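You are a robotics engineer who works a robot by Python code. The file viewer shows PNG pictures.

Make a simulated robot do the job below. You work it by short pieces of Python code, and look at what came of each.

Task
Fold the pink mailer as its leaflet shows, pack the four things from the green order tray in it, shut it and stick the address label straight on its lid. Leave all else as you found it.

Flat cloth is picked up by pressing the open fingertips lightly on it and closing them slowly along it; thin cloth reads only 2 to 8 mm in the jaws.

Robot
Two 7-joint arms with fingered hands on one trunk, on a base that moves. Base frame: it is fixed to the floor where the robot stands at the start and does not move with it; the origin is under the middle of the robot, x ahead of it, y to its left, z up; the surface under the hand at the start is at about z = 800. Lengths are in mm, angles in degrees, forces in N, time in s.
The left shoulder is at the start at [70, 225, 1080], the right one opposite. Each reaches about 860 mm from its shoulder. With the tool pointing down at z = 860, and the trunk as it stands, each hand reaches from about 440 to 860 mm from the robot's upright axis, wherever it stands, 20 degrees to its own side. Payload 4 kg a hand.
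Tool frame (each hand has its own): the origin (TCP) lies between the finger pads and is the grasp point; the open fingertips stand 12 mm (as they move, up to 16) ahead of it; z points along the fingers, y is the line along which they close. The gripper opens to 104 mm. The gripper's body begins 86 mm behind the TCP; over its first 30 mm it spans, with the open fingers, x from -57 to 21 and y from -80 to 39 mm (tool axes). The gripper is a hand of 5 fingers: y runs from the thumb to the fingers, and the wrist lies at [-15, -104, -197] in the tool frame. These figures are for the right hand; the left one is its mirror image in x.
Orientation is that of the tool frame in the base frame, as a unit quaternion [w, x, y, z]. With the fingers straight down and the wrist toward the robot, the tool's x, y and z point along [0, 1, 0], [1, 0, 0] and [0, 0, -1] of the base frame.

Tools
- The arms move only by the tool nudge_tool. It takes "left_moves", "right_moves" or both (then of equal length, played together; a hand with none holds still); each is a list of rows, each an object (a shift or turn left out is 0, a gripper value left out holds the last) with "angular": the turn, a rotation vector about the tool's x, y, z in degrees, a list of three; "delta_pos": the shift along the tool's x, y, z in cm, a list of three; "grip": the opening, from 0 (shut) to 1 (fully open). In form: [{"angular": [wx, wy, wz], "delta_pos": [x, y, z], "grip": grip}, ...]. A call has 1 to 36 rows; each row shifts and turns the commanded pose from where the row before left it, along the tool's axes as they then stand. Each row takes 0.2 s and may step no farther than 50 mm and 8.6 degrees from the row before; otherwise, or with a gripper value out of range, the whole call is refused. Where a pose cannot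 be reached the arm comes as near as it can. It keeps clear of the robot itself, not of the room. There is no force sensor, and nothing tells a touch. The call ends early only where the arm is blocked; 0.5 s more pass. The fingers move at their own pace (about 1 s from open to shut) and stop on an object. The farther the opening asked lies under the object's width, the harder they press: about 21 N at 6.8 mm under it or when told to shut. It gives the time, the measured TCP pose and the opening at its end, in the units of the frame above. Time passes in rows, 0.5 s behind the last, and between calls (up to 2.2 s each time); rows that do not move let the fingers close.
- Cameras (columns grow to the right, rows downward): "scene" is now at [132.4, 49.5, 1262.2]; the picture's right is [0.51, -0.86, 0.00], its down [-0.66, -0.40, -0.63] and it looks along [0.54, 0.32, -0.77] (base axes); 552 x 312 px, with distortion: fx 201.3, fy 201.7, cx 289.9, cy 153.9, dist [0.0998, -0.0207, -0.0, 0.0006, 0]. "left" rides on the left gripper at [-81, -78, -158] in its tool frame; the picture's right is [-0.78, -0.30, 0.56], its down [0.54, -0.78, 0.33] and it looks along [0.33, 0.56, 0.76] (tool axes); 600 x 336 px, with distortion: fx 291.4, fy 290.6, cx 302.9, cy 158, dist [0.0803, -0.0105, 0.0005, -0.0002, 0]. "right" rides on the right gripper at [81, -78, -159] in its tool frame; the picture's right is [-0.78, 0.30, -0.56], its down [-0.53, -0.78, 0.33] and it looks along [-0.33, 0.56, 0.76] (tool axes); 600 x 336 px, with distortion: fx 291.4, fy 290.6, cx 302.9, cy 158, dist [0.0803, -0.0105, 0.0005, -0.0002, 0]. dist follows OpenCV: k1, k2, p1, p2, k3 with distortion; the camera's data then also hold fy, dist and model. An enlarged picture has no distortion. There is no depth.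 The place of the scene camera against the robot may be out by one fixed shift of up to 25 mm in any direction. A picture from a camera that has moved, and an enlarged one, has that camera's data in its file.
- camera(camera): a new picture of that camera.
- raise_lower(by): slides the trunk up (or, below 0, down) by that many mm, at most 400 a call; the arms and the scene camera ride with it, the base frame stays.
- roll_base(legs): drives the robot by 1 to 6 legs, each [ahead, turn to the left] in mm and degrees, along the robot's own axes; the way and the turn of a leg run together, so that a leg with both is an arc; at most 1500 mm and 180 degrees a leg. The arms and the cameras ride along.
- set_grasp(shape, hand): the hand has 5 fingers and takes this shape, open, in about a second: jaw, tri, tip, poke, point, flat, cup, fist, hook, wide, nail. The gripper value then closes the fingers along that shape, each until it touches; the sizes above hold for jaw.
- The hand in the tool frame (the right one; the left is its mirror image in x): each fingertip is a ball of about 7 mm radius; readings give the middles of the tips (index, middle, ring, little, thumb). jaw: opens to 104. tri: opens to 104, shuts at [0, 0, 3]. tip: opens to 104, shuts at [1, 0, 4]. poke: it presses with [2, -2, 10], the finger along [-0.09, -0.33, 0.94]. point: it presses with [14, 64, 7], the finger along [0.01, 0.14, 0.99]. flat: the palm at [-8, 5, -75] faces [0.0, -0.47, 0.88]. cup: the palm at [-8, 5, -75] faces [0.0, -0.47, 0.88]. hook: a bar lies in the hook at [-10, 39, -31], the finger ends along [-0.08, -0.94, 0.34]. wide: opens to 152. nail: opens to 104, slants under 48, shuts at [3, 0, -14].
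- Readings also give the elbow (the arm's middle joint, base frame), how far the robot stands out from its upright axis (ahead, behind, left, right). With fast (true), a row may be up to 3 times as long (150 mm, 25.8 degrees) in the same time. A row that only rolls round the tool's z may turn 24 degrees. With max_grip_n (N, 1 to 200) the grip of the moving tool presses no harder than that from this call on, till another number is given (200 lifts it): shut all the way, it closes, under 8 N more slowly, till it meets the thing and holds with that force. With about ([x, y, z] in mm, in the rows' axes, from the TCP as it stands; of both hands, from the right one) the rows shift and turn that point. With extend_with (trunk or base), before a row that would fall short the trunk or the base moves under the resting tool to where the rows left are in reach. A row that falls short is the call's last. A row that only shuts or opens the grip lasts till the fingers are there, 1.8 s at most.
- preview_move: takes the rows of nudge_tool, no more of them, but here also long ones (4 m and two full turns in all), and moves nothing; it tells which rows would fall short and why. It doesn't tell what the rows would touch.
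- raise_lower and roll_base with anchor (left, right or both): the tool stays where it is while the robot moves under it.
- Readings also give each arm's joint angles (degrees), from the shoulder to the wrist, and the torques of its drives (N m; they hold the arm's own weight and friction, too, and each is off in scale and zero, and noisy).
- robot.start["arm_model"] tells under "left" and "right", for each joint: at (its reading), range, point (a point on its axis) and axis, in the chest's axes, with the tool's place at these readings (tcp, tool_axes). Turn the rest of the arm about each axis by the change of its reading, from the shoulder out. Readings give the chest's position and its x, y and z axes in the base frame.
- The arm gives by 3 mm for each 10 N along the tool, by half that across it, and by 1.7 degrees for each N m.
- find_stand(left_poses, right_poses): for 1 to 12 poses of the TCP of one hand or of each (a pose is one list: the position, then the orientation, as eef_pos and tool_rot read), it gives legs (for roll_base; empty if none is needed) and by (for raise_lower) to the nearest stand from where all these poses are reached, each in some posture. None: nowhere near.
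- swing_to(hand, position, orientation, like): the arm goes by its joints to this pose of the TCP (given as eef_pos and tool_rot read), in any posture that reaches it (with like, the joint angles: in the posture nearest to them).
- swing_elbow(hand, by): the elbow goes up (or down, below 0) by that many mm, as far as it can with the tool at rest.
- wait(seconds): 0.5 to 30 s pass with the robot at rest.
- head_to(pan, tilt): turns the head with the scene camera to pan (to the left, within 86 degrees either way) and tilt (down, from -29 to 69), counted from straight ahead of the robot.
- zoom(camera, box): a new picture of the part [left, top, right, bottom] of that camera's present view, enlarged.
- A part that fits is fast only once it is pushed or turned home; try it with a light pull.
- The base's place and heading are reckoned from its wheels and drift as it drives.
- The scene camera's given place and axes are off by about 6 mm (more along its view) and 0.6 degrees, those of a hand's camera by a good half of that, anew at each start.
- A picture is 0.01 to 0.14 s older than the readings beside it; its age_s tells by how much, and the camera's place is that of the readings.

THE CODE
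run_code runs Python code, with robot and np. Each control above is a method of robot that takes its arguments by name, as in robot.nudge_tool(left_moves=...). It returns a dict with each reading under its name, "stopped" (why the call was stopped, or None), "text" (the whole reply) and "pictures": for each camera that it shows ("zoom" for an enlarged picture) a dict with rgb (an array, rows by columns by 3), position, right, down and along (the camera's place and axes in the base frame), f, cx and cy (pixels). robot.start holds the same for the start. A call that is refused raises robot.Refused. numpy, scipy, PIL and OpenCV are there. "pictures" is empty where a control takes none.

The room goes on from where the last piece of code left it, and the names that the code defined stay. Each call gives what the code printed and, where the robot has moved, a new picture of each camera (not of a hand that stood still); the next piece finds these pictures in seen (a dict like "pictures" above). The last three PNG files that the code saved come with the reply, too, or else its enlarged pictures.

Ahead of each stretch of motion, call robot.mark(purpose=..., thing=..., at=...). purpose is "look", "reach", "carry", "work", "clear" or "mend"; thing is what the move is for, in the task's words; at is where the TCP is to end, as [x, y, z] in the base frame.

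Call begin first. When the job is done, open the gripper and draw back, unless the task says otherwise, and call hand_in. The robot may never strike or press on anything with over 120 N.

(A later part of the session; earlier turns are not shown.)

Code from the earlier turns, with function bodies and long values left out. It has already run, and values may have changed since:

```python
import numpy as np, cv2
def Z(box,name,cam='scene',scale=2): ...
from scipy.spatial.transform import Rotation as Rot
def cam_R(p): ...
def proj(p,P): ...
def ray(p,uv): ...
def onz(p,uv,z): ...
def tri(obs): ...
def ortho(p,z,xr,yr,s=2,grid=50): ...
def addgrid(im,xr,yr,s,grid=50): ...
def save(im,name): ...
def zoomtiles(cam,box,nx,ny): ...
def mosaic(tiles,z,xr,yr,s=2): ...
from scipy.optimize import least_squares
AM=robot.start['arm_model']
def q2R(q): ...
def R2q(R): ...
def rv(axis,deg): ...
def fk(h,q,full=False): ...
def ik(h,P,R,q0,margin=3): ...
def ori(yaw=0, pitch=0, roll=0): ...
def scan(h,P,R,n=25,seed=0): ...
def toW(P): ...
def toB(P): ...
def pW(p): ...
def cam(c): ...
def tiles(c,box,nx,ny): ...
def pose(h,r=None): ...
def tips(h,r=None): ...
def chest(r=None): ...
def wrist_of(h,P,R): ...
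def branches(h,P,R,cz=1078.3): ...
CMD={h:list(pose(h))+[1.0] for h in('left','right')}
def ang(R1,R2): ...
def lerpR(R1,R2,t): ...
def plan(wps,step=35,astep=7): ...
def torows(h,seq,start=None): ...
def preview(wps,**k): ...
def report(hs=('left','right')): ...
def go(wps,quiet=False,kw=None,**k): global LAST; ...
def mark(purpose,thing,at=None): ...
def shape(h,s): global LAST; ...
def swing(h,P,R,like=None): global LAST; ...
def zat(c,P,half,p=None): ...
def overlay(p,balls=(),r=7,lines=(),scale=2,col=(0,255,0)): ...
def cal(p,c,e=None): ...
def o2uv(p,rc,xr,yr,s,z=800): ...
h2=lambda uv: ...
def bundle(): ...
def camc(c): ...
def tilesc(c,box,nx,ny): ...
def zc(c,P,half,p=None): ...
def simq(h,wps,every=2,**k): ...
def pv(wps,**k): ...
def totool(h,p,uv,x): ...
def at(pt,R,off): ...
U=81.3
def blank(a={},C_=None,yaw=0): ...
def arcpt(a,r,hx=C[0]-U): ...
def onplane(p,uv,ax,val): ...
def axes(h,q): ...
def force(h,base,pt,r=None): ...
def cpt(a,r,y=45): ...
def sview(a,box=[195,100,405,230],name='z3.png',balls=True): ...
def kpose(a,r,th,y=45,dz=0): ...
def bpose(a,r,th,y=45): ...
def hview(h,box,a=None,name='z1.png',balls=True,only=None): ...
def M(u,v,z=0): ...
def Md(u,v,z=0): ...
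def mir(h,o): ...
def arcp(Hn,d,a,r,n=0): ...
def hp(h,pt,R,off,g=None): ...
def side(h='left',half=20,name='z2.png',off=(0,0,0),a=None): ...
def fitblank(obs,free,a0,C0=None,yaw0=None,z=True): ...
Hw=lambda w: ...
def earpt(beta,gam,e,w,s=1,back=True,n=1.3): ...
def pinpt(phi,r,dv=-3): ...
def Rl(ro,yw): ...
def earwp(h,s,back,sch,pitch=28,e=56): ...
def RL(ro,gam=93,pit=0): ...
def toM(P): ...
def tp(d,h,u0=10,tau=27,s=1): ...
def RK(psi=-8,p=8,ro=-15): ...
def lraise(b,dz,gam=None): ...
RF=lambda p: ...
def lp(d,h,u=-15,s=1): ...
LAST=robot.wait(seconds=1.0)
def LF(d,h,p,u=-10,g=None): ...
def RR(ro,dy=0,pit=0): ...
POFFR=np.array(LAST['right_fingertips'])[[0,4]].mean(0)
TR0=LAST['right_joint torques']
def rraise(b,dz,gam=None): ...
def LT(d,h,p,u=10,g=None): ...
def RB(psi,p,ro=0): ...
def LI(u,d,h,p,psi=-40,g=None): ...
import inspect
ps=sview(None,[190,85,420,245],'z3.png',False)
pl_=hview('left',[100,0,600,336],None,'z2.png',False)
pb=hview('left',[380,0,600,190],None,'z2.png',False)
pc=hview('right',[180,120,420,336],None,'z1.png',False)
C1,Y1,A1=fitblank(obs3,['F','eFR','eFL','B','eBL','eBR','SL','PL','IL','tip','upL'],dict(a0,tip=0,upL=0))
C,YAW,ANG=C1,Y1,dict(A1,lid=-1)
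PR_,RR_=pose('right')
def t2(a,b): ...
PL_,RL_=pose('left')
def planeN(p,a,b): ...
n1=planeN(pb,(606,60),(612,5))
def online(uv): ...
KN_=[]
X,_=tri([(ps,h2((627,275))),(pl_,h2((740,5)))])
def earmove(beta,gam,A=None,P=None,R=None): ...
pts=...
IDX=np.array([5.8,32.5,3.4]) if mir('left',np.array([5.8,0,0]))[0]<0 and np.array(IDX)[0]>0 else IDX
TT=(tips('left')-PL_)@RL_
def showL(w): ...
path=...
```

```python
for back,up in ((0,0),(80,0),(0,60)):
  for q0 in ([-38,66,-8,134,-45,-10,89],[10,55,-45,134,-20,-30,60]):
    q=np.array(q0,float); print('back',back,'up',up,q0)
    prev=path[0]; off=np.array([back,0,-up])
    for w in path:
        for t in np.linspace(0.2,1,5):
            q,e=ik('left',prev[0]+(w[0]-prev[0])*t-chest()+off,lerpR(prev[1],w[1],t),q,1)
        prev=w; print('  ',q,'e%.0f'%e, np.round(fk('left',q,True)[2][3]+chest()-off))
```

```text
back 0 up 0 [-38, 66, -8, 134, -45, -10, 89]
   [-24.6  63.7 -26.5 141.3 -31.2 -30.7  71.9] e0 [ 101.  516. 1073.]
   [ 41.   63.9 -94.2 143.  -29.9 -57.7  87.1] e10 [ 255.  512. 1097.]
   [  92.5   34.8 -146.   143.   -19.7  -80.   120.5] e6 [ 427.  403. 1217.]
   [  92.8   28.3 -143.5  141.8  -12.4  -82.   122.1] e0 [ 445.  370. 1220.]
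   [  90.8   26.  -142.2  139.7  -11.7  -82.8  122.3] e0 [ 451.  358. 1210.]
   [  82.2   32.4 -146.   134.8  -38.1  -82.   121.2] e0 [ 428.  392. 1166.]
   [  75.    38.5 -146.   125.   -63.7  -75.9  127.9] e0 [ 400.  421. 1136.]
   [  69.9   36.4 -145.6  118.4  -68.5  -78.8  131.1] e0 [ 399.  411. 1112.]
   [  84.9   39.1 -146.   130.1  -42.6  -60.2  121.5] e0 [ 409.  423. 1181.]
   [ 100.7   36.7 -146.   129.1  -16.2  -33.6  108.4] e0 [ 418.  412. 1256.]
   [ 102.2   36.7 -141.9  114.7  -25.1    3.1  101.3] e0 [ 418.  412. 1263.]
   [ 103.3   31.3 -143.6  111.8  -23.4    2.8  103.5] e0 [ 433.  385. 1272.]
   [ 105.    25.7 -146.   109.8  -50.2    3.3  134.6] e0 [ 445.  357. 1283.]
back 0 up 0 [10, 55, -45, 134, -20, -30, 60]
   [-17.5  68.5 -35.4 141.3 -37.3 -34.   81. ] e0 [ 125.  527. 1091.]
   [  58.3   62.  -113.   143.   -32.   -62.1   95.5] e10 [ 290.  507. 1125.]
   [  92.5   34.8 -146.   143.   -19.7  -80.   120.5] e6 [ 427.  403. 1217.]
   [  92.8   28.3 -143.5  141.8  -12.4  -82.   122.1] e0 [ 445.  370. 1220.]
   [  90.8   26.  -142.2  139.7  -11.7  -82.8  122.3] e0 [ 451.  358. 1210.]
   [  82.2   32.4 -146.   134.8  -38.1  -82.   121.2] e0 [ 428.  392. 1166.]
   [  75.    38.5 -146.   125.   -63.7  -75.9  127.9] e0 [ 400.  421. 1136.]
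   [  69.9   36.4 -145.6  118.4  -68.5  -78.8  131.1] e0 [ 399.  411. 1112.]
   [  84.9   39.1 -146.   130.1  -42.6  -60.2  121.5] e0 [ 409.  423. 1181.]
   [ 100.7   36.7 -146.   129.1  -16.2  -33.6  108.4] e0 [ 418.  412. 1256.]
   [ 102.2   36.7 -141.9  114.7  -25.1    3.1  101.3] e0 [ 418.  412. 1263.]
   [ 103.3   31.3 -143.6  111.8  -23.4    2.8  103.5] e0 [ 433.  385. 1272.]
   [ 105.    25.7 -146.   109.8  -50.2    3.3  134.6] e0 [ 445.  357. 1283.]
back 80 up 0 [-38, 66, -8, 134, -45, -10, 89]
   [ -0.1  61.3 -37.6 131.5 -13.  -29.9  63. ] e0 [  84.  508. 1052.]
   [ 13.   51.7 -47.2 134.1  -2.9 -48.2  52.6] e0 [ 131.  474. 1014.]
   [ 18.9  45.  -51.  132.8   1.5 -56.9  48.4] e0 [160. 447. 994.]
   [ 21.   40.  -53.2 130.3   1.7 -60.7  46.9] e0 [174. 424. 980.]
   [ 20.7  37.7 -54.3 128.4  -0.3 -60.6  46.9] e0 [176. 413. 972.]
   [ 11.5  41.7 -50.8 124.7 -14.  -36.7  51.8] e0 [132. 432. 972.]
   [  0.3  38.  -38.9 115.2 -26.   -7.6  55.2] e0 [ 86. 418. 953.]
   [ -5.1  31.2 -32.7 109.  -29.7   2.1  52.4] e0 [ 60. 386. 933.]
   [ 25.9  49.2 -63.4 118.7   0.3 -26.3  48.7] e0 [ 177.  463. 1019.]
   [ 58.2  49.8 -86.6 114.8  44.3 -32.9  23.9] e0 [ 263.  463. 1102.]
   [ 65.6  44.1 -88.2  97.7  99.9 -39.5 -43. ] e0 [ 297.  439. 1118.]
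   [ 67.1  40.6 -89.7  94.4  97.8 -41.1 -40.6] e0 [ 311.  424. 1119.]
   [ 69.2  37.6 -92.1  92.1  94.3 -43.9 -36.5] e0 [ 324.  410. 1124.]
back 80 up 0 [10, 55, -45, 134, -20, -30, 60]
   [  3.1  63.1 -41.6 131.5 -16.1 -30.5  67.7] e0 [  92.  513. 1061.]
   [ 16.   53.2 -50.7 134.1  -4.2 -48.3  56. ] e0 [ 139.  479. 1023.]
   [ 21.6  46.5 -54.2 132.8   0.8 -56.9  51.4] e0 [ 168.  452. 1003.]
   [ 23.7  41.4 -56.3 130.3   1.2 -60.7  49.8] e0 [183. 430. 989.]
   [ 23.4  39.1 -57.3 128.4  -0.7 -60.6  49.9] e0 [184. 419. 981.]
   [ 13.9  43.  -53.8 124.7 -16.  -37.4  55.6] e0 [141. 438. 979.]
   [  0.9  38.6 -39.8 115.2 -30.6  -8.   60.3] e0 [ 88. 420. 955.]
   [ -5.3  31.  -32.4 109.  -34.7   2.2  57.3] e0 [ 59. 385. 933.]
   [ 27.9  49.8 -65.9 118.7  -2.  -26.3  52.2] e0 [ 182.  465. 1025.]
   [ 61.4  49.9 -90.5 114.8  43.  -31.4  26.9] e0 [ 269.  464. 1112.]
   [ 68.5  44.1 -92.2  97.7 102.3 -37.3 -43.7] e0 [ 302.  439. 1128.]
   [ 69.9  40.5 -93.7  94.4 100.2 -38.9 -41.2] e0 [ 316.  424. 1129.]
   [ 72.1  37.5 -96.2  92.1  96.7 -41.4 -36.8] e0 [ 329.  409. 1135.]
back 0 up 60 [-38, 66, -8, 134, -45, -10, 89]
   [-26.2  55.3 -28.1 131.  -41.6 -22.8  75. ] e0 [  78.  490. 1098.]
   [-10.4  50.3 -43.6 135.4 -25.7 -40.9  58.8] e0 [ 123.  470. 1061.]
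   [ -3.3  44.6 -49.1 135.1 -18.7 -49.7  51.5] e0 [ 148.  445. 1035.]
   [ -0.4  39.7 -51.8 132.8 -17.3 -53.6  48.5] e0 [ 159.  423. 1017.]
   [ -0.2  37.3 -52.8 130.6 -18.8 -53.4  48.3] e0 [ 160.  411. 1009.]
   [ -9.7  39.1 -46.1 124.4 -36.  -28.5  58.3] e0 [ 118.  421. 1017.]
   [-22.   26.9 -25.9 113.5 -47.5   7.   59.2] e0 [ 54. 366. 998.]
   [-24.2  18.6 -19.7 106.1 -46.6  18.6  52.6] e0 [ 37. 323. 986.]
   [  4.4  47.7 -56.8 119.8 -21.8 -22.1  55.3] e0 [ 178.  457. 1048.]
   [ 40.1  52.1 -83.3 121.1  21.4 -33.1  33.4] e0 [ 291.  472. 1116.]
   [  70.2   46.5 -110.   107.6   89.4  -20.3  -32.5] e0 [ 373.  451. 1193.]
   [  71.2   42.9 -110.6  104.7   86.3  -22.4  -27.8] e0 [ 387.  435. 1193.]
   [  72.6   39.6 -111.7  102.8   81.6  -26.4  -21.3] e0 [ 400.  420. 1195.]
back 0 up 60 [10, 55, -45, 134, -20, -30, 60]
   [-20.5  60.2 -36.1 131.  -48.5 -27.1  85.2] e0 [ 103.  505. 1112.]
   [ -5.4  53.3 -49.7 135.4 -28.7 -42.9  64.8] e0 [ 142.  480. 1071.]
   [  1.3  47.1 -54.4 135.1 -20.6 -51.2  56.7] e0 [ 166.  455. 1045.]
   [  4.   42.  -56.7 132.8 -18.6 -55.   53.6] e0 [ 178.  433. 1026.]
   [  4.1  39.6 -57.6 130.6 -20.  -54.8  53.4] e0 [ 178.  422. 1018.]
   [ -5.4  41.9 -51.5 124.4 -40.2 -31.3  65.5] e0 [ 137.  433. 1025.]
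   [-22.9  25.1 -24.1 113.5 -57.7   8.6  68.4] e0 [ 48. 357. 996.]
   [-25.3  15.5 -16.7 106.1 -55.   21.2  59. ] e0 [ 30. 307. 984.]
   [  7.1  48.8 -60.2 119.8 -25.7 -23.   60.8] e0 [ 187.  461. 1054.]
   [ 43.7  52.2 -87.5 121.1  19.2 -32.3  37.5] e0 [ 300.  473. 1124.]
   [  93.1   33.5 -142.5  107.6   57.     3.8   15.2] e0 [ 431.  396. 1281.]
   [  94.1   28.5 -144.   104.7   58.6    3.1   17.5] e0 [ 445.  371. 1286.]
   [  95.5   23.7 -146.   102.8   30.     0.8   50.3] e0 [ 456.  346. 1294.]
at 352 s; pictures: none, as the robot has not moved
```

```python
rgL=np.array(AM['left']['range'])
def runpath(h,path,q,off,n=4):
    prev=path[0]; Q=[];E=0
    for w in path:
        for t in np.linspace(1/n,1,n):
            q,e=ik(h,prev[0]+(w[0]-prev[0])*t-chest()+off,lerpR(prev[1],w[1],t),q,1); Q.append(q);E=max(E,e)
        prev=w
    return np.array(Q),E
Pr,Rr=earmove(92.5,113)
for back,up in ((0,60),(0,90),(0,120),(50,40),(90,0),(60,70)):
  off=np.array([back,0,-up])
  print('back',back,'up',up,'right q',ik('right',Pr-chest()+off,Rr,np.array(LAST['right_joint angles']),1))
  for q0 in ([0,62,-50,131,-45,-35,85],[25,65,-80,131,-45,-45,100],[50,60,-105,131,-45,-55,110]):
    Q,E=runpath('left',path,np.array(q0,float),off)
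    print('  start',Q[0].round(),'E%.0f'%E,'q6max',Q[:,5].max().round(),'margin',np.minimum(Q-rgL[:,0],rgL[:,1]-Q).min(0).round(),'q6 at',Q[3::4,5].round())
```

```text
back 0 up 60 right q (array([ 36.6,  48.5, -74.7,  99.7,  28.8, -12.6, -14.7]), np.float64(0.0029547686607646014))
  start [ -9.  66. -50. 131. -54. -33.  95.] E0 q6max 2.0 margin [57. 47.  1.  9. 56. 58. 36.] q6 at [-33. -46. -53. -57. -57. -36. -23. -30. -29. -30.   2.   2.   1.]
  start [ 19.  70. -83. 131. -58. -43. 106.] E0 q6max 2.0 margin [75. 47.  1.  9. 69. 52. 41.] q6 at [-43. -53. -59. -62. -63. -48. -40. -44. -35. -29.   2.   2.   1.]
  start [  45.   69. -111.  131.  -59.  -51.  113.] E0 q6max 2.0 margin [75. 47.  2.  9. 79. 46. 40.] q6 at [-51. -61. -65. -68. -69. -59. -55. -58. -44. -31.   2.   2.   1.]
back 0 up 90 right q (array([ 34.9,  46.1, -75.5,  94.5,  25.8,  -8.9, -13.7]), np.float64(0.0029818762948981012))
  start [-10.  62. -50. 125. -60. -31.  99.] E0 q6max 3.0 margin [56. 47.  3. 14. 52. 62. 31.] q6 at [-31. -43. -49. -53. -53. -33. -28. -35. -27. -27.   3.   2.   1.]
  start [ 18.  67. -84. 125. -63. -43. 110.] E0 q6max 3.0 margin [80. 47.  3. 14. 66. 56. 36.] q6 at [-43. -51. -56. -59. -59. -46. -43. -47. -34. -28.   3.   2.   1.]
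  start [  43.   66. -112.  125.  -63.  -52.  117.] E0 q6max 3.0 margin [80. 47.  3. 14. 77. 49. 36.] q6 at [-52. -60. -64. -66. -66. -58. -57. -60. -44. -31.   3.   2.   1.]
back 0 up 120 right q (array([ 33.2,  43.4, -76. ,  88.7,  23.3,  -5.1, -13.1]), np.float64(0.003124508037272197))
  start [-10.  59. -51. 120. -68. -29. 105.] E0 q6max 3.0 margin [56. 46.  5. 19. 50. 66. 26.] q6 at [-29. -40. -46. -49. -49. -30. -33. -40. -25. -25.   3.   3.   1.]
  start [ 17.  64. -85. 120. -68. -43. 114.] E0 q6max 4.0 margin [83. 47.  5. 19. 63. 59. 31.] q6 at [-43. -50. -54. -56. -56. -45. -45. -50. -34. -27.   4.   3.   1.]
  start [  41.   62. -113.  120.  -66.  -54.  120.] E0 q6max 4.0 margin [86. 47.  6. 19. 75. 51. 32.] q6 at [-54. -59. -62. -64. -64. -58. -58. -63. -45. -30.   4.   3.   1.]
back 50 up 40 right q (array([ 51.1,  46.2, -86.1,  93. ,  38.2,  -9.3, -15. ]), np.float64(0.006685124472198146))
  start [  2.  65. -51. 129. -38. -31.  86.] E0 q6max 15.0 margin [ 50.  43.   1.  11. 105.  58.  86.] q6 at [-31. -46. -54. -57. -57. -36.  -0.  15. -24. -28.  12.  11.  10.]
  start [ 27.  69. -80. 129. -45. -38. 100.] E0 q6max 10.0 margin [72. 44.  1. 11. 72. 55. 40.] q6 at [-38. -51. -57. -60. -60. -44. -33. -37. -32. -23.  10.  10.  10.]
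  start [  51.   69. -107.  129.  -49.  -45.  110.] E0 q6max 10.0 margin [73. 46.  4. 11. 82. 51. 38.] q6 at [-45. -56. -61. -63. -64. -54. -48. -51. -39. -24.  10.  10.  10.]
back 90 up 0 right q (array([ 48.1,  43.3, -71.7,  89.8,  68. , -19.1, -47.9]), np.float64(0.013314784890784208))
  start [ 15.  66. -54. 130. -21. -32.  77.] E0 q6max 3.0 margin [62. 53. 33. 11. 54. 55. 95.] q6 at [-32. -48. -56. -60. -60. -39.  -9.   3. -26. -26. -34. -35. -37.]
  start [ 37.  70. -79. 130. -30. -36.  92.] E0 q6max 18.0 margin [67. 43.  1. 11. 79. 55. 45.] q6 at [-36. -50. -56. -60. -60. -44. -26. -27. -29. -18.  17.  18.  17.]
  start [  59.   69. -105.  130.  -36.  -40.  104.] E0 q6max 18.0 margin [68. 44.  3. 11. 87. 54. 40.] q6 at [-40. -53. -58. -60. -61. -50. -41. -44. -34. -18.  17.  18.  18.]
back 60 up 70 right q (array([ 51.8,  42.9, -90.1,  85.9,  32.8,  -4.2,  -9.2]), np.float64(0.006683598989436034))
  start [  1.  61. -51. 123. -42. -28.  88.] E0 q6max 21.0 margin [ 51.  38.   1.  17. 104.  63.  84.] q6 at [-28. -42. -49. -52. -52. -32.   9.  21. -20. -23.  13.  13.  11.]
  start [ 25.  66. -80. 123. -50. -37. 104.] E0 q6max 12.0 margin [78. 44.  4. 17. 67. 59. 33.] q6 at [-37. -48. -53. -56. -56. -41. -34. -39. -29. -21.  12.  12.  11.]
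  start [  49.   65. -108.  123.  -53.  -45.  114.] E0 q6max 13.0 margin [80. 46.  8. 17. 79. 55. 33.] q6 at [-45. -54. -58. -60. -60. -52. -49. -53. -37. -22.  13.  13.  12.]
at 352 s; pictures: none, as the robot has not moved
```

```python
def ikz(h,P,R,q0,ez,margin=1):
    rg=np.array(AM[h]['range']); q0=np.clip(q0,rg[:,0]+margin+.1,rg[:,1]-margin-.1)
    def f(q):
        p,r,J=fk(h,q,True); return np.r_[p-P,Rot.from_matrix(r@R.T).as_rotvec()*200,(J[3][2]-ez)*0.05,(q-q0)*0.003]
    s=least_squares(f,q0,bounds=(rg[:,0]+margin,rg[:,1]-margin),max_nfev=60)
    return s.x,np.linalg.norm(s.fun[:6])
for back,up,ez in ((0,40,-130),(0,40,-90),(50,0,-110),(80,0,-110),(80,0,-70)):
    off=np.array([back,0,-up]); print(back,up,ez); q=np.array([20,65,-70,131,-45,-40,95.])
    for w in path:
        q,e=ikz('left',w[0]-chest()+off,w[1],q,ez); print('   ',q.round(),'%.0f'%e)
```

```text
0 40 -130
    [ -2.  70. -57. 135. -52. -37.  96.] 0
    [  43.   61. -102.  139.  -35.  -60.   92.] 0
    [  55.   52. -111.  138.  -25.  -68.   92.] 0
    [  60.   46. -115.  136.  -21.  -72.   95.] 0
    [  62.   42. -118.  134.  -21.  -74.   98.] 0
    [  61.   44. -127.  128.  -46.  -69.  110.] 0
    [  62.   43. -135.  117.  -70.  -68.  127.] 0
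    [  65.   33. -146.  110.  -70.  -81.  135.] 0
    [  56.   51. -117.  123.  -46.  -44.  105.] 0
    [ 53.  53. -96. 124.  17. -33.  45.] 0
    [ 55.  49. -88. 110.  83. -34. -32.] 0
    [ 58.  46. -90. 107.  80. -36. -29.] 0
    [ 59.  43. -91. 105.  77. -40. -24.] 0
0 40 -90
    [  45.   72. -110.  135.  -56.  -50.  110.] 0
    [  67.   55. -128.  139.  -37.  -68.  105.] 0
    [  71.   47. -128.  138.  -26.  -73.  104.] 0
    [  73.   39. -129.  136.  -20.  -76.  106.] 0
    [  74.   35. -131.  134.  -19.  -78.  109.] 0
    [  75.   33. -144.  128.  -42.  -80.  122.] 0
    [  70.   35. -146.  117.  -66.  -77.  131.] 0
    [  65.   33. -146.  110.  -70.  -81.  135.] 0
    [  72.   43. -137.  123.  -47.  -55.  118.] 0
    [  68.   51. -113.  124.    6.  -31.   64.] 0
    [  68.   49. -104.  110.   87.  -25.  -30.] 0
    [  70.   45. -105.  107.   85.  -27.  -26.] 0
    [  71.   42. -106.  105.   80.  -31.  -21.] 0
50 0 -110
    [ 20.  72. -67. 136. -34. -37.  90.] 0
    [ 51.  62. -95. 139. -19. -56.  86.] 0
    [  59.   54. -101.  137.  -11.  -62.   85.] 0
    [  63.   48. -104.  135.   -8.  -66.   87.] 0
    [  65.   45. -107.  133.   -9.  -67.   90.] 0
    [  64.   48. -116.  129.  -36.  -59.  104.] 0
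    [  65.   48. -124.  119.  -66.  -56.  126.] 0
    [  68.   41. -135.  113.  -69.  -67.  134.] 0
    [  61.   53. -109.  123.  -32.  -37.   98.] 0
    [ 60.  52. -92. 120.  36. -33.  33.] 0
    [ 62.  47. -86. 104.  93. -39. -37.] 0
    [ 64.  44. -88. 101.  91. -41. -35.] 0
    [ 65.  41. -89.  99.  87. -45. -31.] 0
80 0 -110
    [ 30.  70. -73. 132. -30. -36.  90.] 0
    [ 53.  60. -93. 134. -15. -52.  85.] 0
    [ 60.  53. -97. 133.  -7. -58.  83.] 0
    [  63.   48. -100.  130.   -4.  -61.   84.] 0
    [  65.   45. -103.  128.   -5.  -62.   87.] 0
    [  64.   48. -112.  125.  -33.  -54.  103.] 0
    [  65.   48. -120.  115.  -65.  -51.  128.] 0
    [  68.   41. -131.  109.  -69.  -61.  137.] 0
    [  62.   51. -106.  119.  -29.  -33.   97.] 0
    [ 61.  50. -90. 115.  43. -31.  27.] 0
    [ 64.  44. -86.  98.  98. -41. -43.] 0
    [ 65.  41. -87.  94.  96. -43. -40.] 0
    [ 66.  38. -88.  92.  92. -47. -36.] 0
80 0 -70
    [  60.   70. -106.  132.  -37.  -42.  104.] 0
    [  71.   58. -113.  134.  -18.  -55.   96.] 0
    [  74.   51. -112.  133.   -9.  -59.   94.] 0
    [  75.   45. -114.  130.   -5.  -62.   95.] 0
    [  76.   42. -116.  128.   -6.  -63.   98.] 0
    [  77.   43. -127.  125.  -34.  -60.  114.] 0
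    [  78.   40. -138.  115.  -61.  -63.  135.] 0
    [  78.   32. -146.  109.  -63.  -73.  142.] 0
    [  75.   47. -124.  119.  -36.  -39.  112.] 0
    [  74.   49. -106.  115.   36.  -26.   41.] 0
    [  75.   44. -101.   98.  108.  -33.  -46.] 0
    [  76.   40. -102.   94.  106.  -34.  -43.] 0
    [  76.   37. -102.   92.  100.  -38.  -38.] 0
at 352 s; pictures: none, as the robot has not moved
```

```python
off=np.array([70,0,0]); qa=np.array(LAST['left_joint angles'])
w=LI(-72,92,118,33,-35)
qb,e=ikz('left',w[0]-chest()+off,w[1],np.array([20,65,-70,131,-45,-40,95.]),-135); print(qb,e)
for t in np.linspace(0,1,11):
    p,r=fk('left',qa+(qb-qa)*t); p=p+chest()-off; print(round(t,1),showL((p,r,0)))
Q,E=runpath('left',path,qb,off); print(Q[3::4].round(),E)
```

```text
[ -9.7  67.8 -30.8 133.5 -21.1 -26.   73.3] 0.0008838820109388338
0.0 ix [-126.  234.  109.] ring [-104.  260.  111.] th [-162.  275.   72.] wr [-281.  402.  194.]
0.1 ix [-135.  215.  122.] ring [-111.  239.  123.] th [-167.  256.   82.] wr [-277.  398.  195.]
0.2 ix [-146.  198.  127.] ring [-120.  220.  126.] th [-175.  241.   86.] wr [-273.  393.  196.]
0.3 ix [-157.  187.  124.] ring [-130.  207.  123.] th [-185.  231.   85.] wr [-269.  389.  198.]
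0.4 ix [-164.  181.  116.] ring [-136.  200.  115.] th [-191.  227.   79.] wr [-265.  385.  199.]
0.5 ix [-165.  180.  105.] ring [-137.  199.  103.] th [-193.  228.   71.] wr [-262.  381.  201.]
0.6 ix [-158.  184.   94.] ring [-131.  204.   93.] th [-189.  233.   63.] wr [-258.  377.  203.]
0.7 ix [-144.  192.   87.] ring [-118.  214.   87.] th [-178.  240.   59.] wr [-254.  374.  205.]
0.8 ix [-123.  201.   87.] ring [-99. 225.  88.] th [-160.  247.   59.] wr [-250.  370.  207.]
0.9 ix [-98. 211.  97.] ring [-76. 237.  98.] th [-138.  253.   67.] wr [-247.  367.  209.]
1.0 ix [-72. 218. 118.] ring [-53. 246. 120.] th [-114.  255.   83.] wr [-243.  363.  212.]
[[ -1.  63. -38. 133. -16. -30.  66.]
 [ 12.  53. -48. 136.  -5. -49.  54.]
 [ 18.  46. -52. 134.  -0. -58.  50.]
 [ 20.  41. -54. 132.   0. -61.  48.]
 [ 20.  38. -55. 130.  -2. -61.  48.]
 [ 11.  42. -52. 126. -16. -37.  53.]
 [ -1.  38. -39. 117. -29.  -8.  57.]
 [ -7.  31. -32. 110. -33.   2.  55.]
 [ 24.  50. -63. 120.  -1. -27.  49.]
 [ 56.  50. -85. 117.  43. -34.  24.]
 [ 64.  45. -87. 100.  97. -40. -41.]
 [ 65.  42. -88.  97.  95. -42. -39.]
 [ 68.  39. -90.  94.  92. -45. -34.]] 0.0036307268744313367
at 352 s; pictures: none, as the robot has not moved
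```

```python
qb,e=ikz('left',w[0]-chest()+off,w[1],np.array([35,70,-78,133,-35,-38,95.]),-108); print(qb,e)
mark('reach','left inner panel of the mailer',w[0])
LAST=robot.roll_base(legs=[[-70,0]],anchor='right'); print(LAST['stopped']); report()
swing('left',w[0],w[1],like=qb)
print(LAST['left_elbow'] if 'left_elbow' in LAST else [k for k in LAST])
ps=sview(ANG,[200,85,400,225],'z3.png')
```

```text
[  3.3  73.3 -46.6 133.5 -31.1 -29.3  87.4] 0.0007464449745417563
None
left P [381.1 205.4 894.7] err [-71.8  -0.5  -1.6] rot err [-0.  -0.5  0.1] w 51.2 q [-38.1  66.4  -8.1 133.8 135.   10.1 -91. ]
right P [ 612.2 -106.4  846.2] err [-2.3 -0.4  0.1] rot err [ 0.1 -0.2 -0.2] w 0.0 q [ 44.6  38.2 -63.8  95.1  39.8 -38.1 -13.2]
t 354.0 chest [   7.7    0.4 1221. ] stopped None
left P [435.8 193.5 904.9] err [ 0.1 -0.5 -0.5] rot err [-0.   0.2  0.1] w 51.2 q [  0.8  72.4 -43.3 133.6 -28.3 -28.6  84.3]
t 358.4 chest [   9.3    1.1 1220.2] stopped None
[-169.2, 507.0, 1106.8]
at 358 s; pictures: scene, left, z3.png
```

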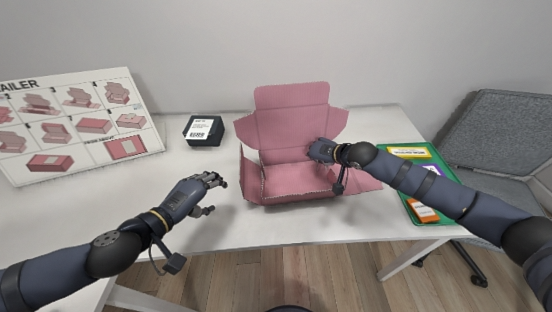

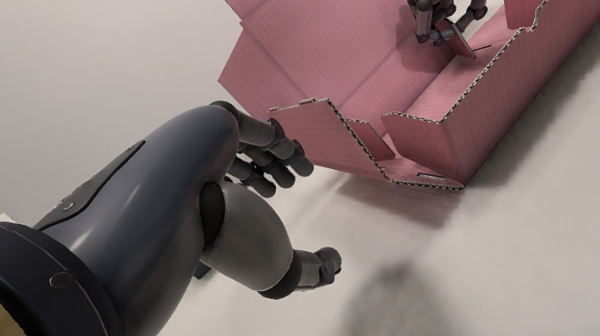

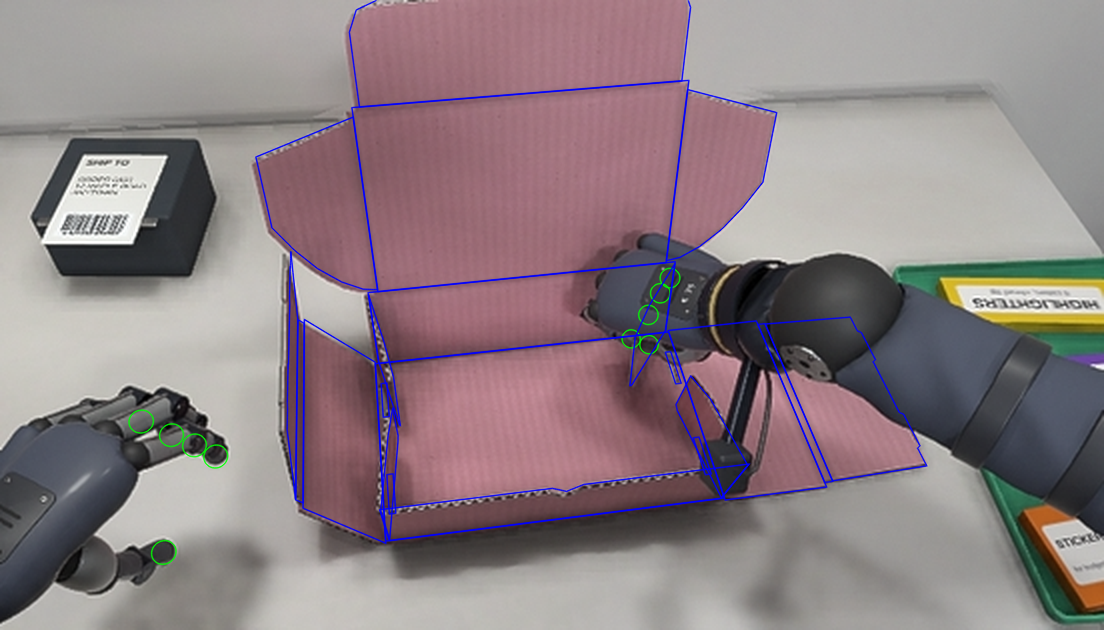

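```python
Pn,Rn=pose('right'); CMD['right'][0]=Pn-np.array([-.5,.6,1.4]); 
print('pinch now',toM(Pn+Rn@POFFR))
pre=np.array([0,0,-1.4])
wr=[]
for b_,g_,dz in ((85,120,0),(87,113,0),(90,113,0),(92.5,113,-1),(92.5,113,-3.5)):
    P,R=earmove(b_,g_); wr.append((P+pre+np.array([0,0,dz]),R,None))
wps=[dict(right=wr[0],n=2),dict(right=wr[1],n=2),dict(right=wr[2],left=LI(-68,78,117,33,-35),n=2),dict(right=wr[3],left=LI(-66,66,116,33,-35),n=2),dict(right=wr[4],n=2)]
simq('right',wps,3); pv(wps)
mark('work','back wall of the mailer',wr[-1][0])
TRa=np.array(LAST['right_joint torques'])
go(wps)
print(force('right',TRa,pose('right')[0]))
A2=dict(ANG,B=92.5,eBR=113)
ps=sview(A2,[215,100,355,215],'z3.png'); pl_=hview('left',[220,0,560,200],A2,'z2.png'); pr=hview('right',[0,0,600,336],A2,'z1.png')
```

```text
pinch now [ 29.6 -81.9  55.1]
0 [ 611.1 -109.3  845.2] [ 45.9  40.1 -65.8  94.7  45.8 -34.4 -19.1] e0 elb [ 274.7 -422.6 1042. ]
3 [ 604.5 -118.6  843.9] [ 49.8  44.6 -72.2  92.6  69.2 -24.8 -44.1] e0 elb [ 272.8 -442.3 1064.5]
6 [ 601.5 -119.1  839.5] [ 46.4  45.3 -70.9  94.   63.2 -20.5 -42.6] e0 elb [ 261.4 -445.6 1055.6]
9 [ 600.7 -119.2  835.4] [ 45.2  45.3 -70.5  94.   61.5 -19.  -42.6] e0 elb [ 257.9 -445.5 1051.7]
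10 rows; every row is in reach
left P [445.5 169.2 903.5] err [0.1 0.1 0.1] rot err [-0.   0.2  0.1] w 51.2 q [  6.8  66.8 -47.9 133.  -22.1 -32.   75.9]
right P [ 601.7 -119.7  840.3] err [ 1.  -0.5  4.9] rot err [ 0.1 -0.3 -0.3] w 0.0 q [ 46.   45.6 -71.5  94.6  59.1 -18.7 -39.4]
t 360.5 chest [   8.8    1.2 1220.3] stopped None
(array([-0.5, -0.9, -5.1]), array([-0.1,  0.6, -0.4, -0.3,  0.2,  0.2, -0. ]))
at 361 s; pictures: scene, right, left, z3.png, z2.png, z1.png
```

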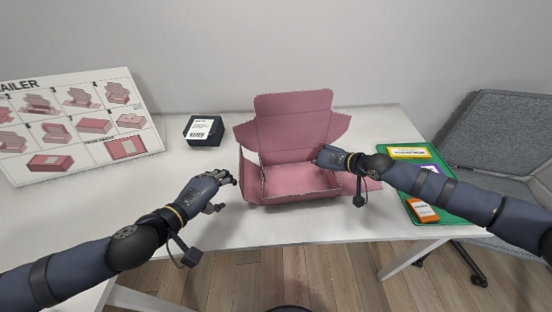

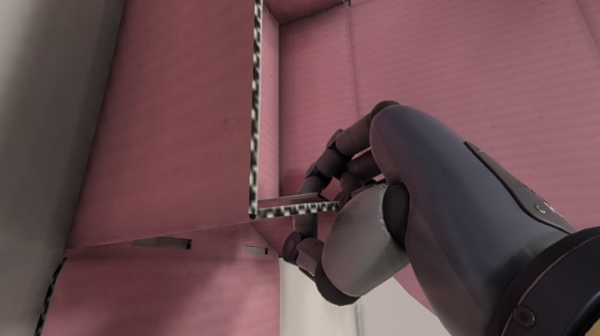

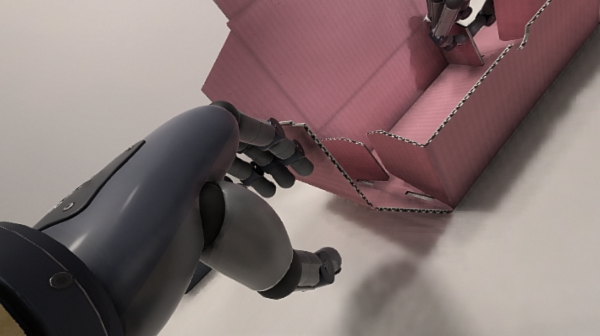

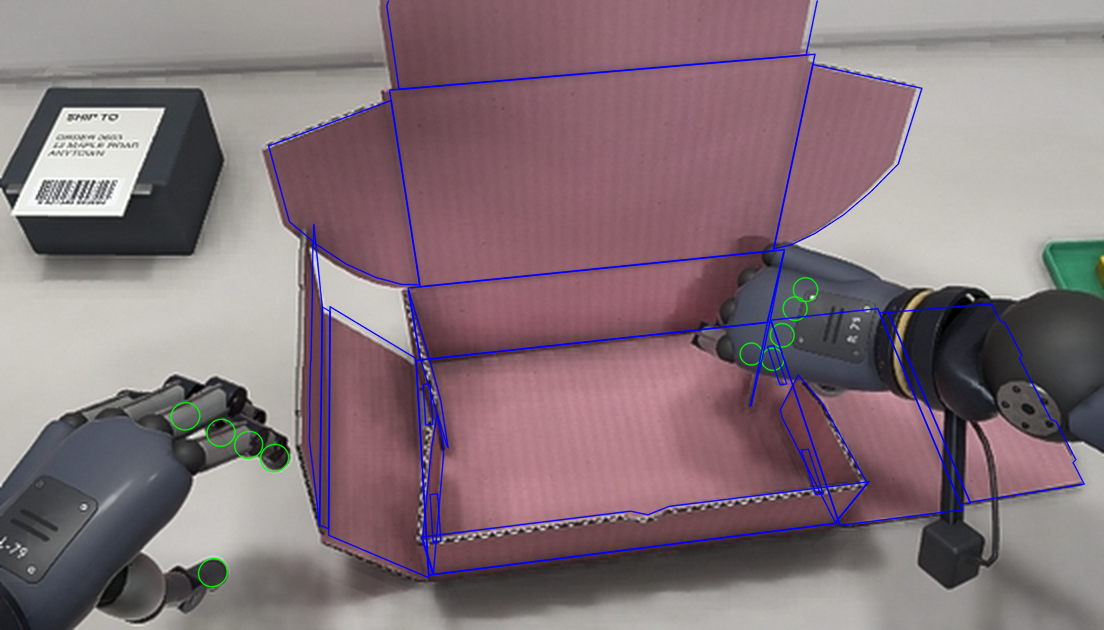

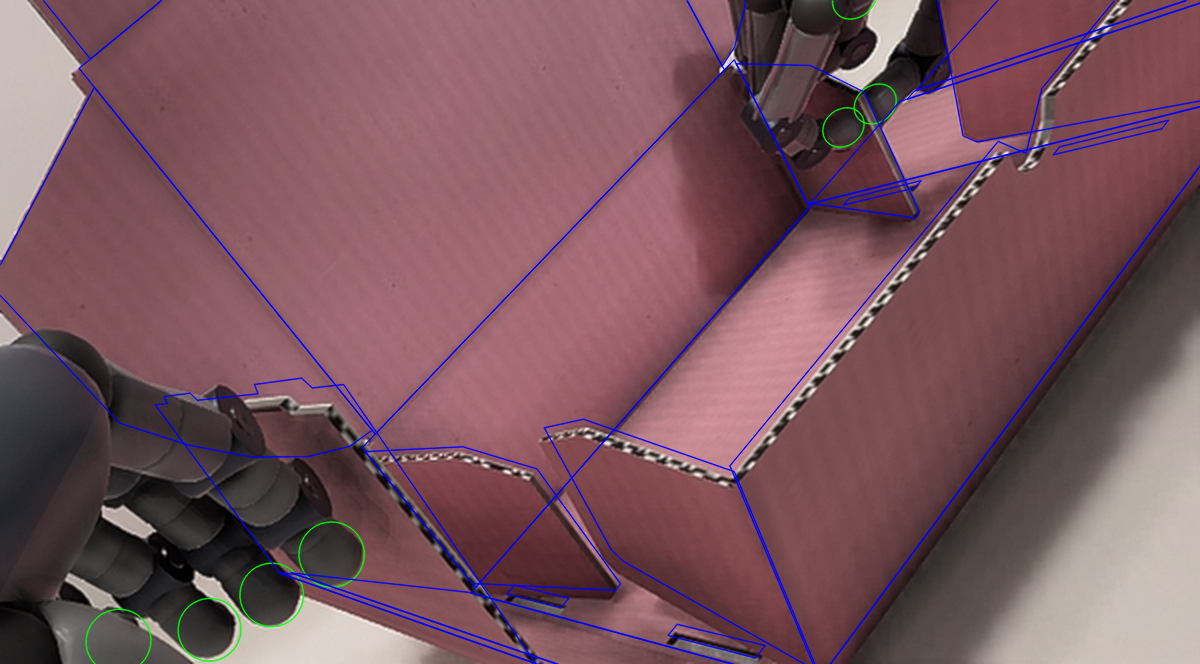

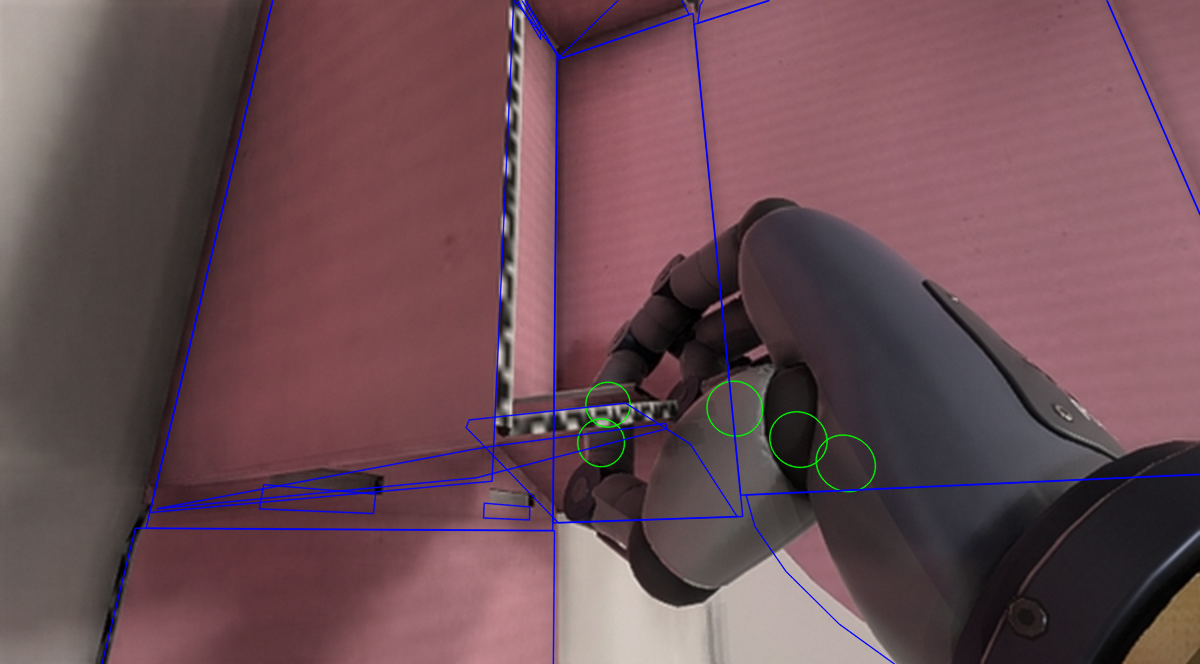

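```python
pa=sview(None,[228,122,288,172],'z3.png',False); pb=hview('left',[200,70,340,150],None,'z2.png',False); pa2=sview(None,[225,135,325,210],'z1.png',False)
```

```text
at 361 s; pictures: z3.png, z2.png, z1.png
```

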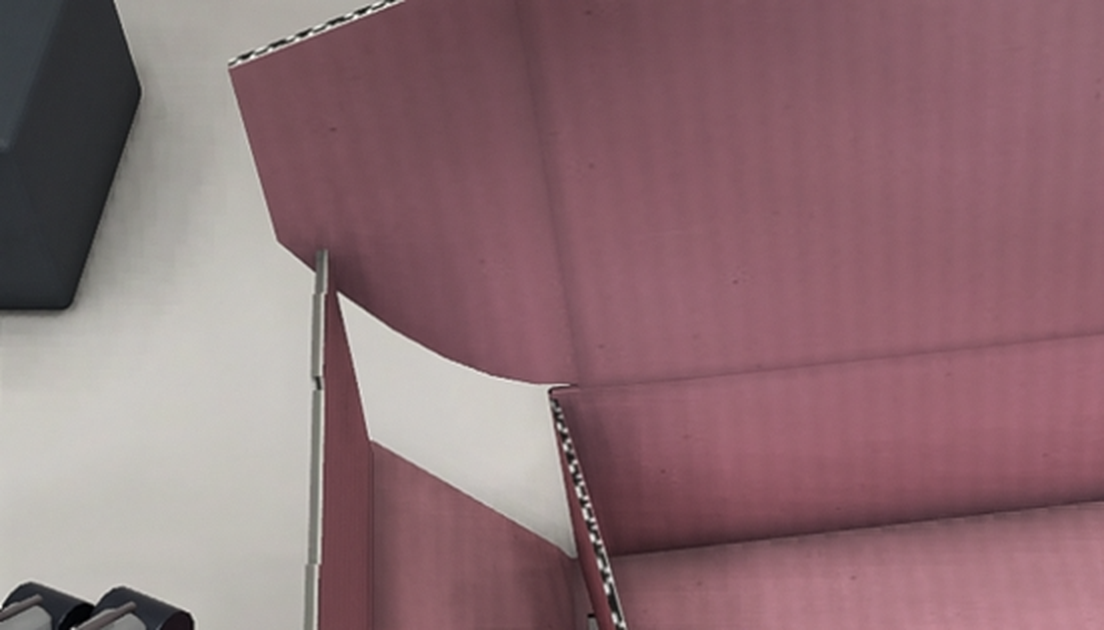

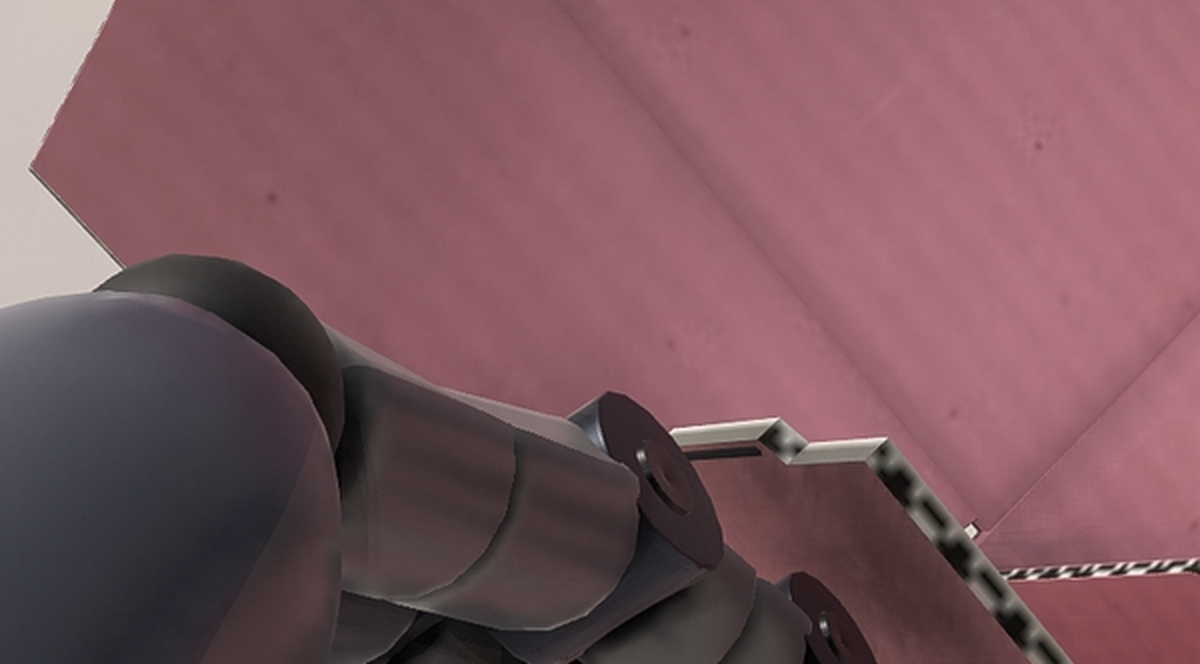

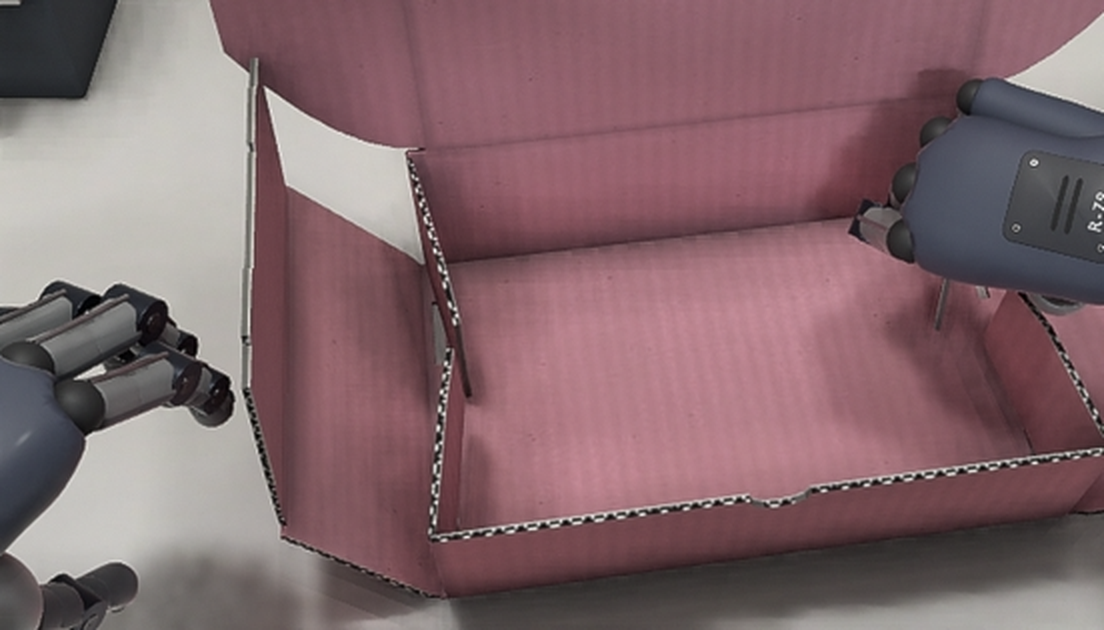

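```python
obs=[(pa2,(410,153),'eBL',(157.3,122.5,-1.3)),(pa2,(456,324),'eBL',(141.3,200,-1.3)),(pa2,(468,396),'eBL',(87.3,200,-1.3)),
(pa2,(433,537),'F',(-159.6,123,-1.3)),(pa2,(449,348),'eFL',(-141.3,200,-1.3)),(pa2,(1021,293),'eFR',(-141.3,-200,-1.3)),(pa2,(937,329),'eBR',(87.3,-200,-1.3)),
(pa2,(441,598),'SL',(-83,125.5,-1.3)),(pa2,(283,538),'SL',(-83,204.3,-1.3)),(pa2,(247,389),'IL',(-76,287,-1.3)),(pa2,(254,60),'IL',(76,287,-1.3)),
(pl_,(331,410),'IL',(-76,287,-1.3)),(pl_,(736,482),'F',(-159.6,123,-1.3)),(pl_,(541,440),'eFL',(-141.3,200,-1.3)),(pl_,(533,476),'eBL',(141.3,200,-1.3)),(pl_,(615,587),'eBL',(87.3,200,-1.3)),
(pl_,(914,213),'eBR',(87.3,-200,-1.3)),(pl_,(807,207),'base',(80,-122.5,0)),(pl_,(669,642),'base',(-26.5,121.7,0)),
(pr,(505,430),'F',(-159.6,-123,-1.3)),(pr,(676,410),'eFR',(-141.3,-200,-1.3)),(pr,(557,55),'base',(80,121.2,0)),(pr,(383,476),'base',(-26.5,-117,0)),(ps,(1083,484),'IR',(-76,-287,0))]
C1,Y1,A1=fitblank(obs,['F','eFR','eFL','B','eBL','eBR','SL','PL','IL'],dict(A2,tip=0,upL=0))
blank(A1,C1,Y1)
print([np.round(((proj(p,X)*2+.5)-np.array(uv))/2/p['f']*((X-p['position'])@p['along']),1).tolist() for p,uv,n,q in obs for X in [(blank.T[n]@np.array([*q,1.]))[:3]]])
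```

```text
C [559.2 -28.5] yaw 8.11 {'F': 75.7, 'eFR': 103.1, 'eFL': 98.8, 'B': 91.8, 'eBL': 100.9, 'eBR': 114.2, 'SL': 50.9, 'PL': -11.9, 'IL': 56.9} res 4.10007276514047
[[-1.7, 0.5], [0.1, -0.5], [0.1, 0.1], [-1.5, 1.4], [-0.5, -0.8], [-3.4, -4.1], [-1.2, 0.5], [-0.9, -0.3], [-0.9, -1.3], [-0.4, -0.1], [0.3, -0.4], [0.2, 0.3], [0.7, -1.4], [-0.8, -1.5], [-0.7, -0.6], [0.8, 0.8], [1.1, -0.3], [1.8, 0.8], [-0.3, -0.1], [-2.8, 2.4], [-1.3, 1.9], [-2.1, -0.2], [-2.2, 2.2], [-0.5, 0.1]]
at 361 s; pictures: none, as the robot has not moved
```

```python
C,YAW,ANG=C1,Y1,dict(A1,lid=-1)
TLa=np.array(LAST['left_joint torques'])
wps=[dict(left=LI(-66,52,118,33,-35),step=10),dict(left=LI(-66,32,122,31,-34),step=12),dict(left=LI(-66,13.5,123,28,-33),step=12),dict(left=LI(-66,-16,119,24,-33),step=12),dict(left=LI(-66,-30,113,22,-33),step=10)]
pv(wps); mark('work','left inner panel of the mailer',wps[-1]['left'][0]); go(wps)
A2=dict(ANG,SL=80,PL=36,IL=36)
ps=sview(A2,[225,125,335,215],'z3.png'); pl_=hview('left',[200,0,600,260],A2,'z2.png'); print(pose('right')[0])
```

```text
11 rows; every row is in reach
left P [452.5  75.  907.2] err [-1.6 -0.9  0.9] rot err [-0.1  0.1 -0.1] w 51.6 q [ 26.2  45.5 -60.3 133.4   0.2 -61.1  54.6]
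t 363.2 chest [   8.9    1.3 1220.7] stopped None
[ 601.9 -120.   840.1]
at 363 s; pictures: scene, left, z3.png, z2.png
```

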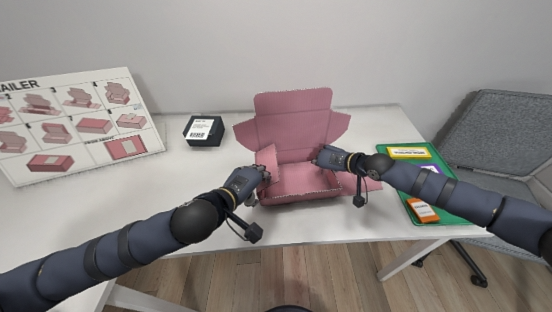

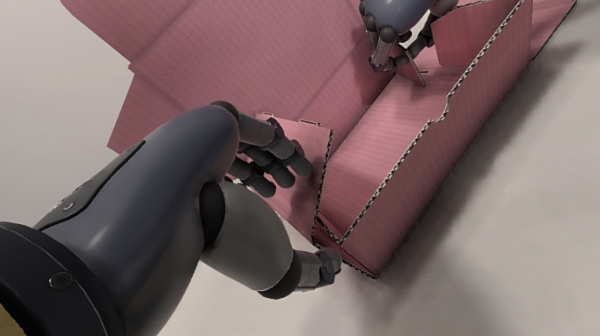

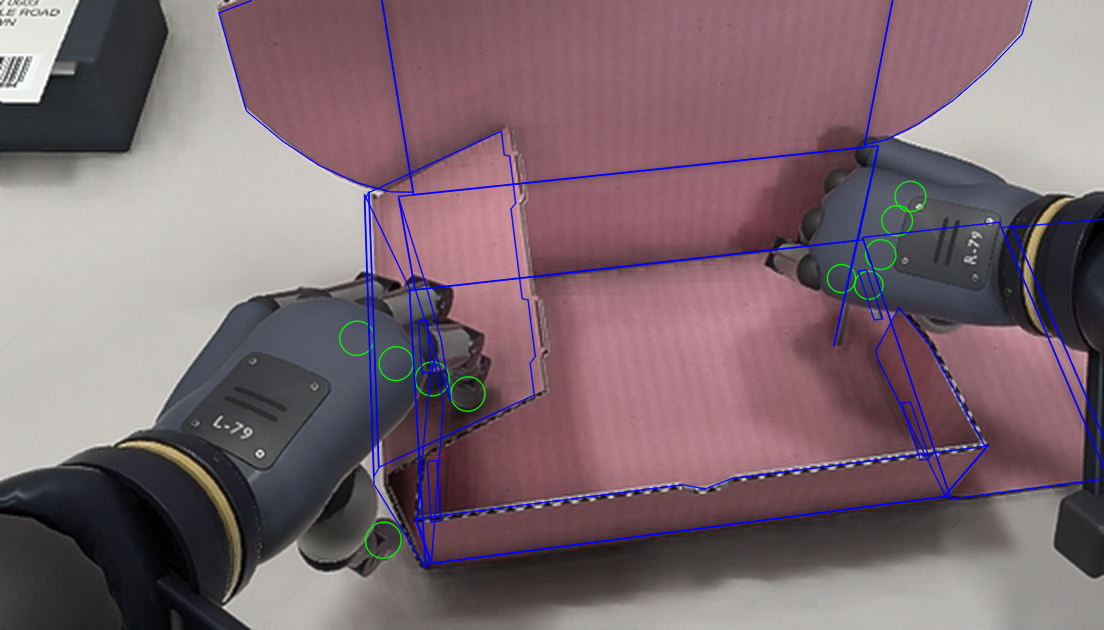

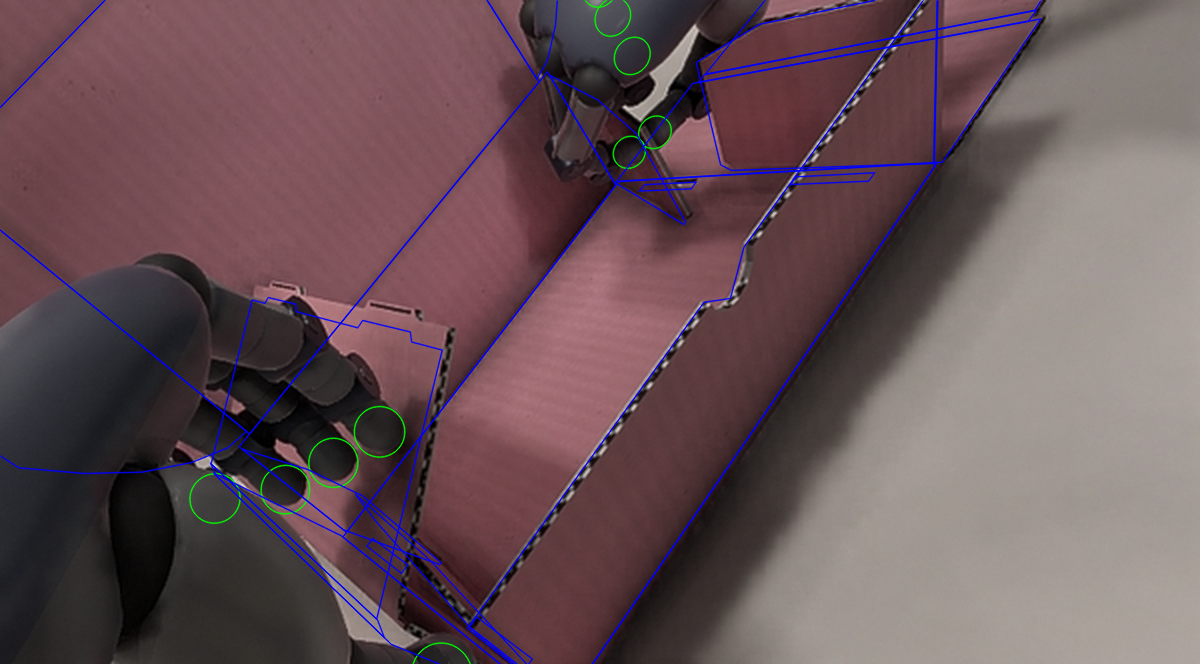

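```python
wps=[dict(left=LI(-66,-42,107,22,-33),step=10),dict(left=LI(-66,-51,99,22,-33),step=10),dict(left=LI(-66,-51,98,35,-39),astep=5),dict(left=LI(-66,-51,95,47,-47),astep=5),dict(left=LI(-65.5,-51,90,50,-48),n=2)]
simq('left',wps,3); pv(wps); mark('work','front wall and left inner panel of the mailer',wps[-1]['left'][0]); go(wps)
print([toM(t) for t in tips('left')],pose('right')[0])
A2=dict(ANG,SL=90,PL=45,IL=45,F=88)
ps=sview(A2,[225,125,335,215],'z3.png'); pl_=hview('left',[200,0,600,300],A2,'z2.png')
```

```text
0 [454.9  70.  903.3] [ 26.1  44.  -60.8 132.5  -0.8 -61.7  54.6] e0 elb [ 197.4  442.7 1001.2]
3 [457.1  55.1 892.3] [ 25.8  40.8 -62.1 130.1  -3.1 -61.9  54.5] e0 elb [200.9 428.2 989.6]
6 [461.7  56.3 884.3] [ 16.1  45.  -58.8 126.  -21.  -39.4  61.9] e0 elb [156.8 447.4 988. ]
9 [467.8  56.6 875.7] [  1.4  40.7 -42.9 117.  -39.1 -11.   69.5] e0 elb [ 99.9 431.  962.3]
11 [469.6  56.2 869.4] [ -3.8  35.6 -36.  113.7 -42.7  -2.5  68.4] e0 elb [ 76.9 408.9 945.4]
12 rows; every row is in reach
left P [468.4  55.8 870.6] err [-1.2 -0.5  1.2] rot err [-0.2  0.1 -0.1] w 53.0 q [ -3.4  36.3 -36.4 113.9 -47.4  -2.7  73.9]
t 366.1 chest [   7.6   -0.3 1220. ] stopped None
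[array([-66.1,  73.8,  91.5]), array([-53.7,  85.2,  91.4]), array([-42.4,  98.6,  92.3]), array([-37.1, 115.2, 102.2]), array([-91.7, 109. ,  40.3])] [ 601.8 -119.9  841. ]
at 366 s; pictures: scene, left, z3.png, z2.png
```

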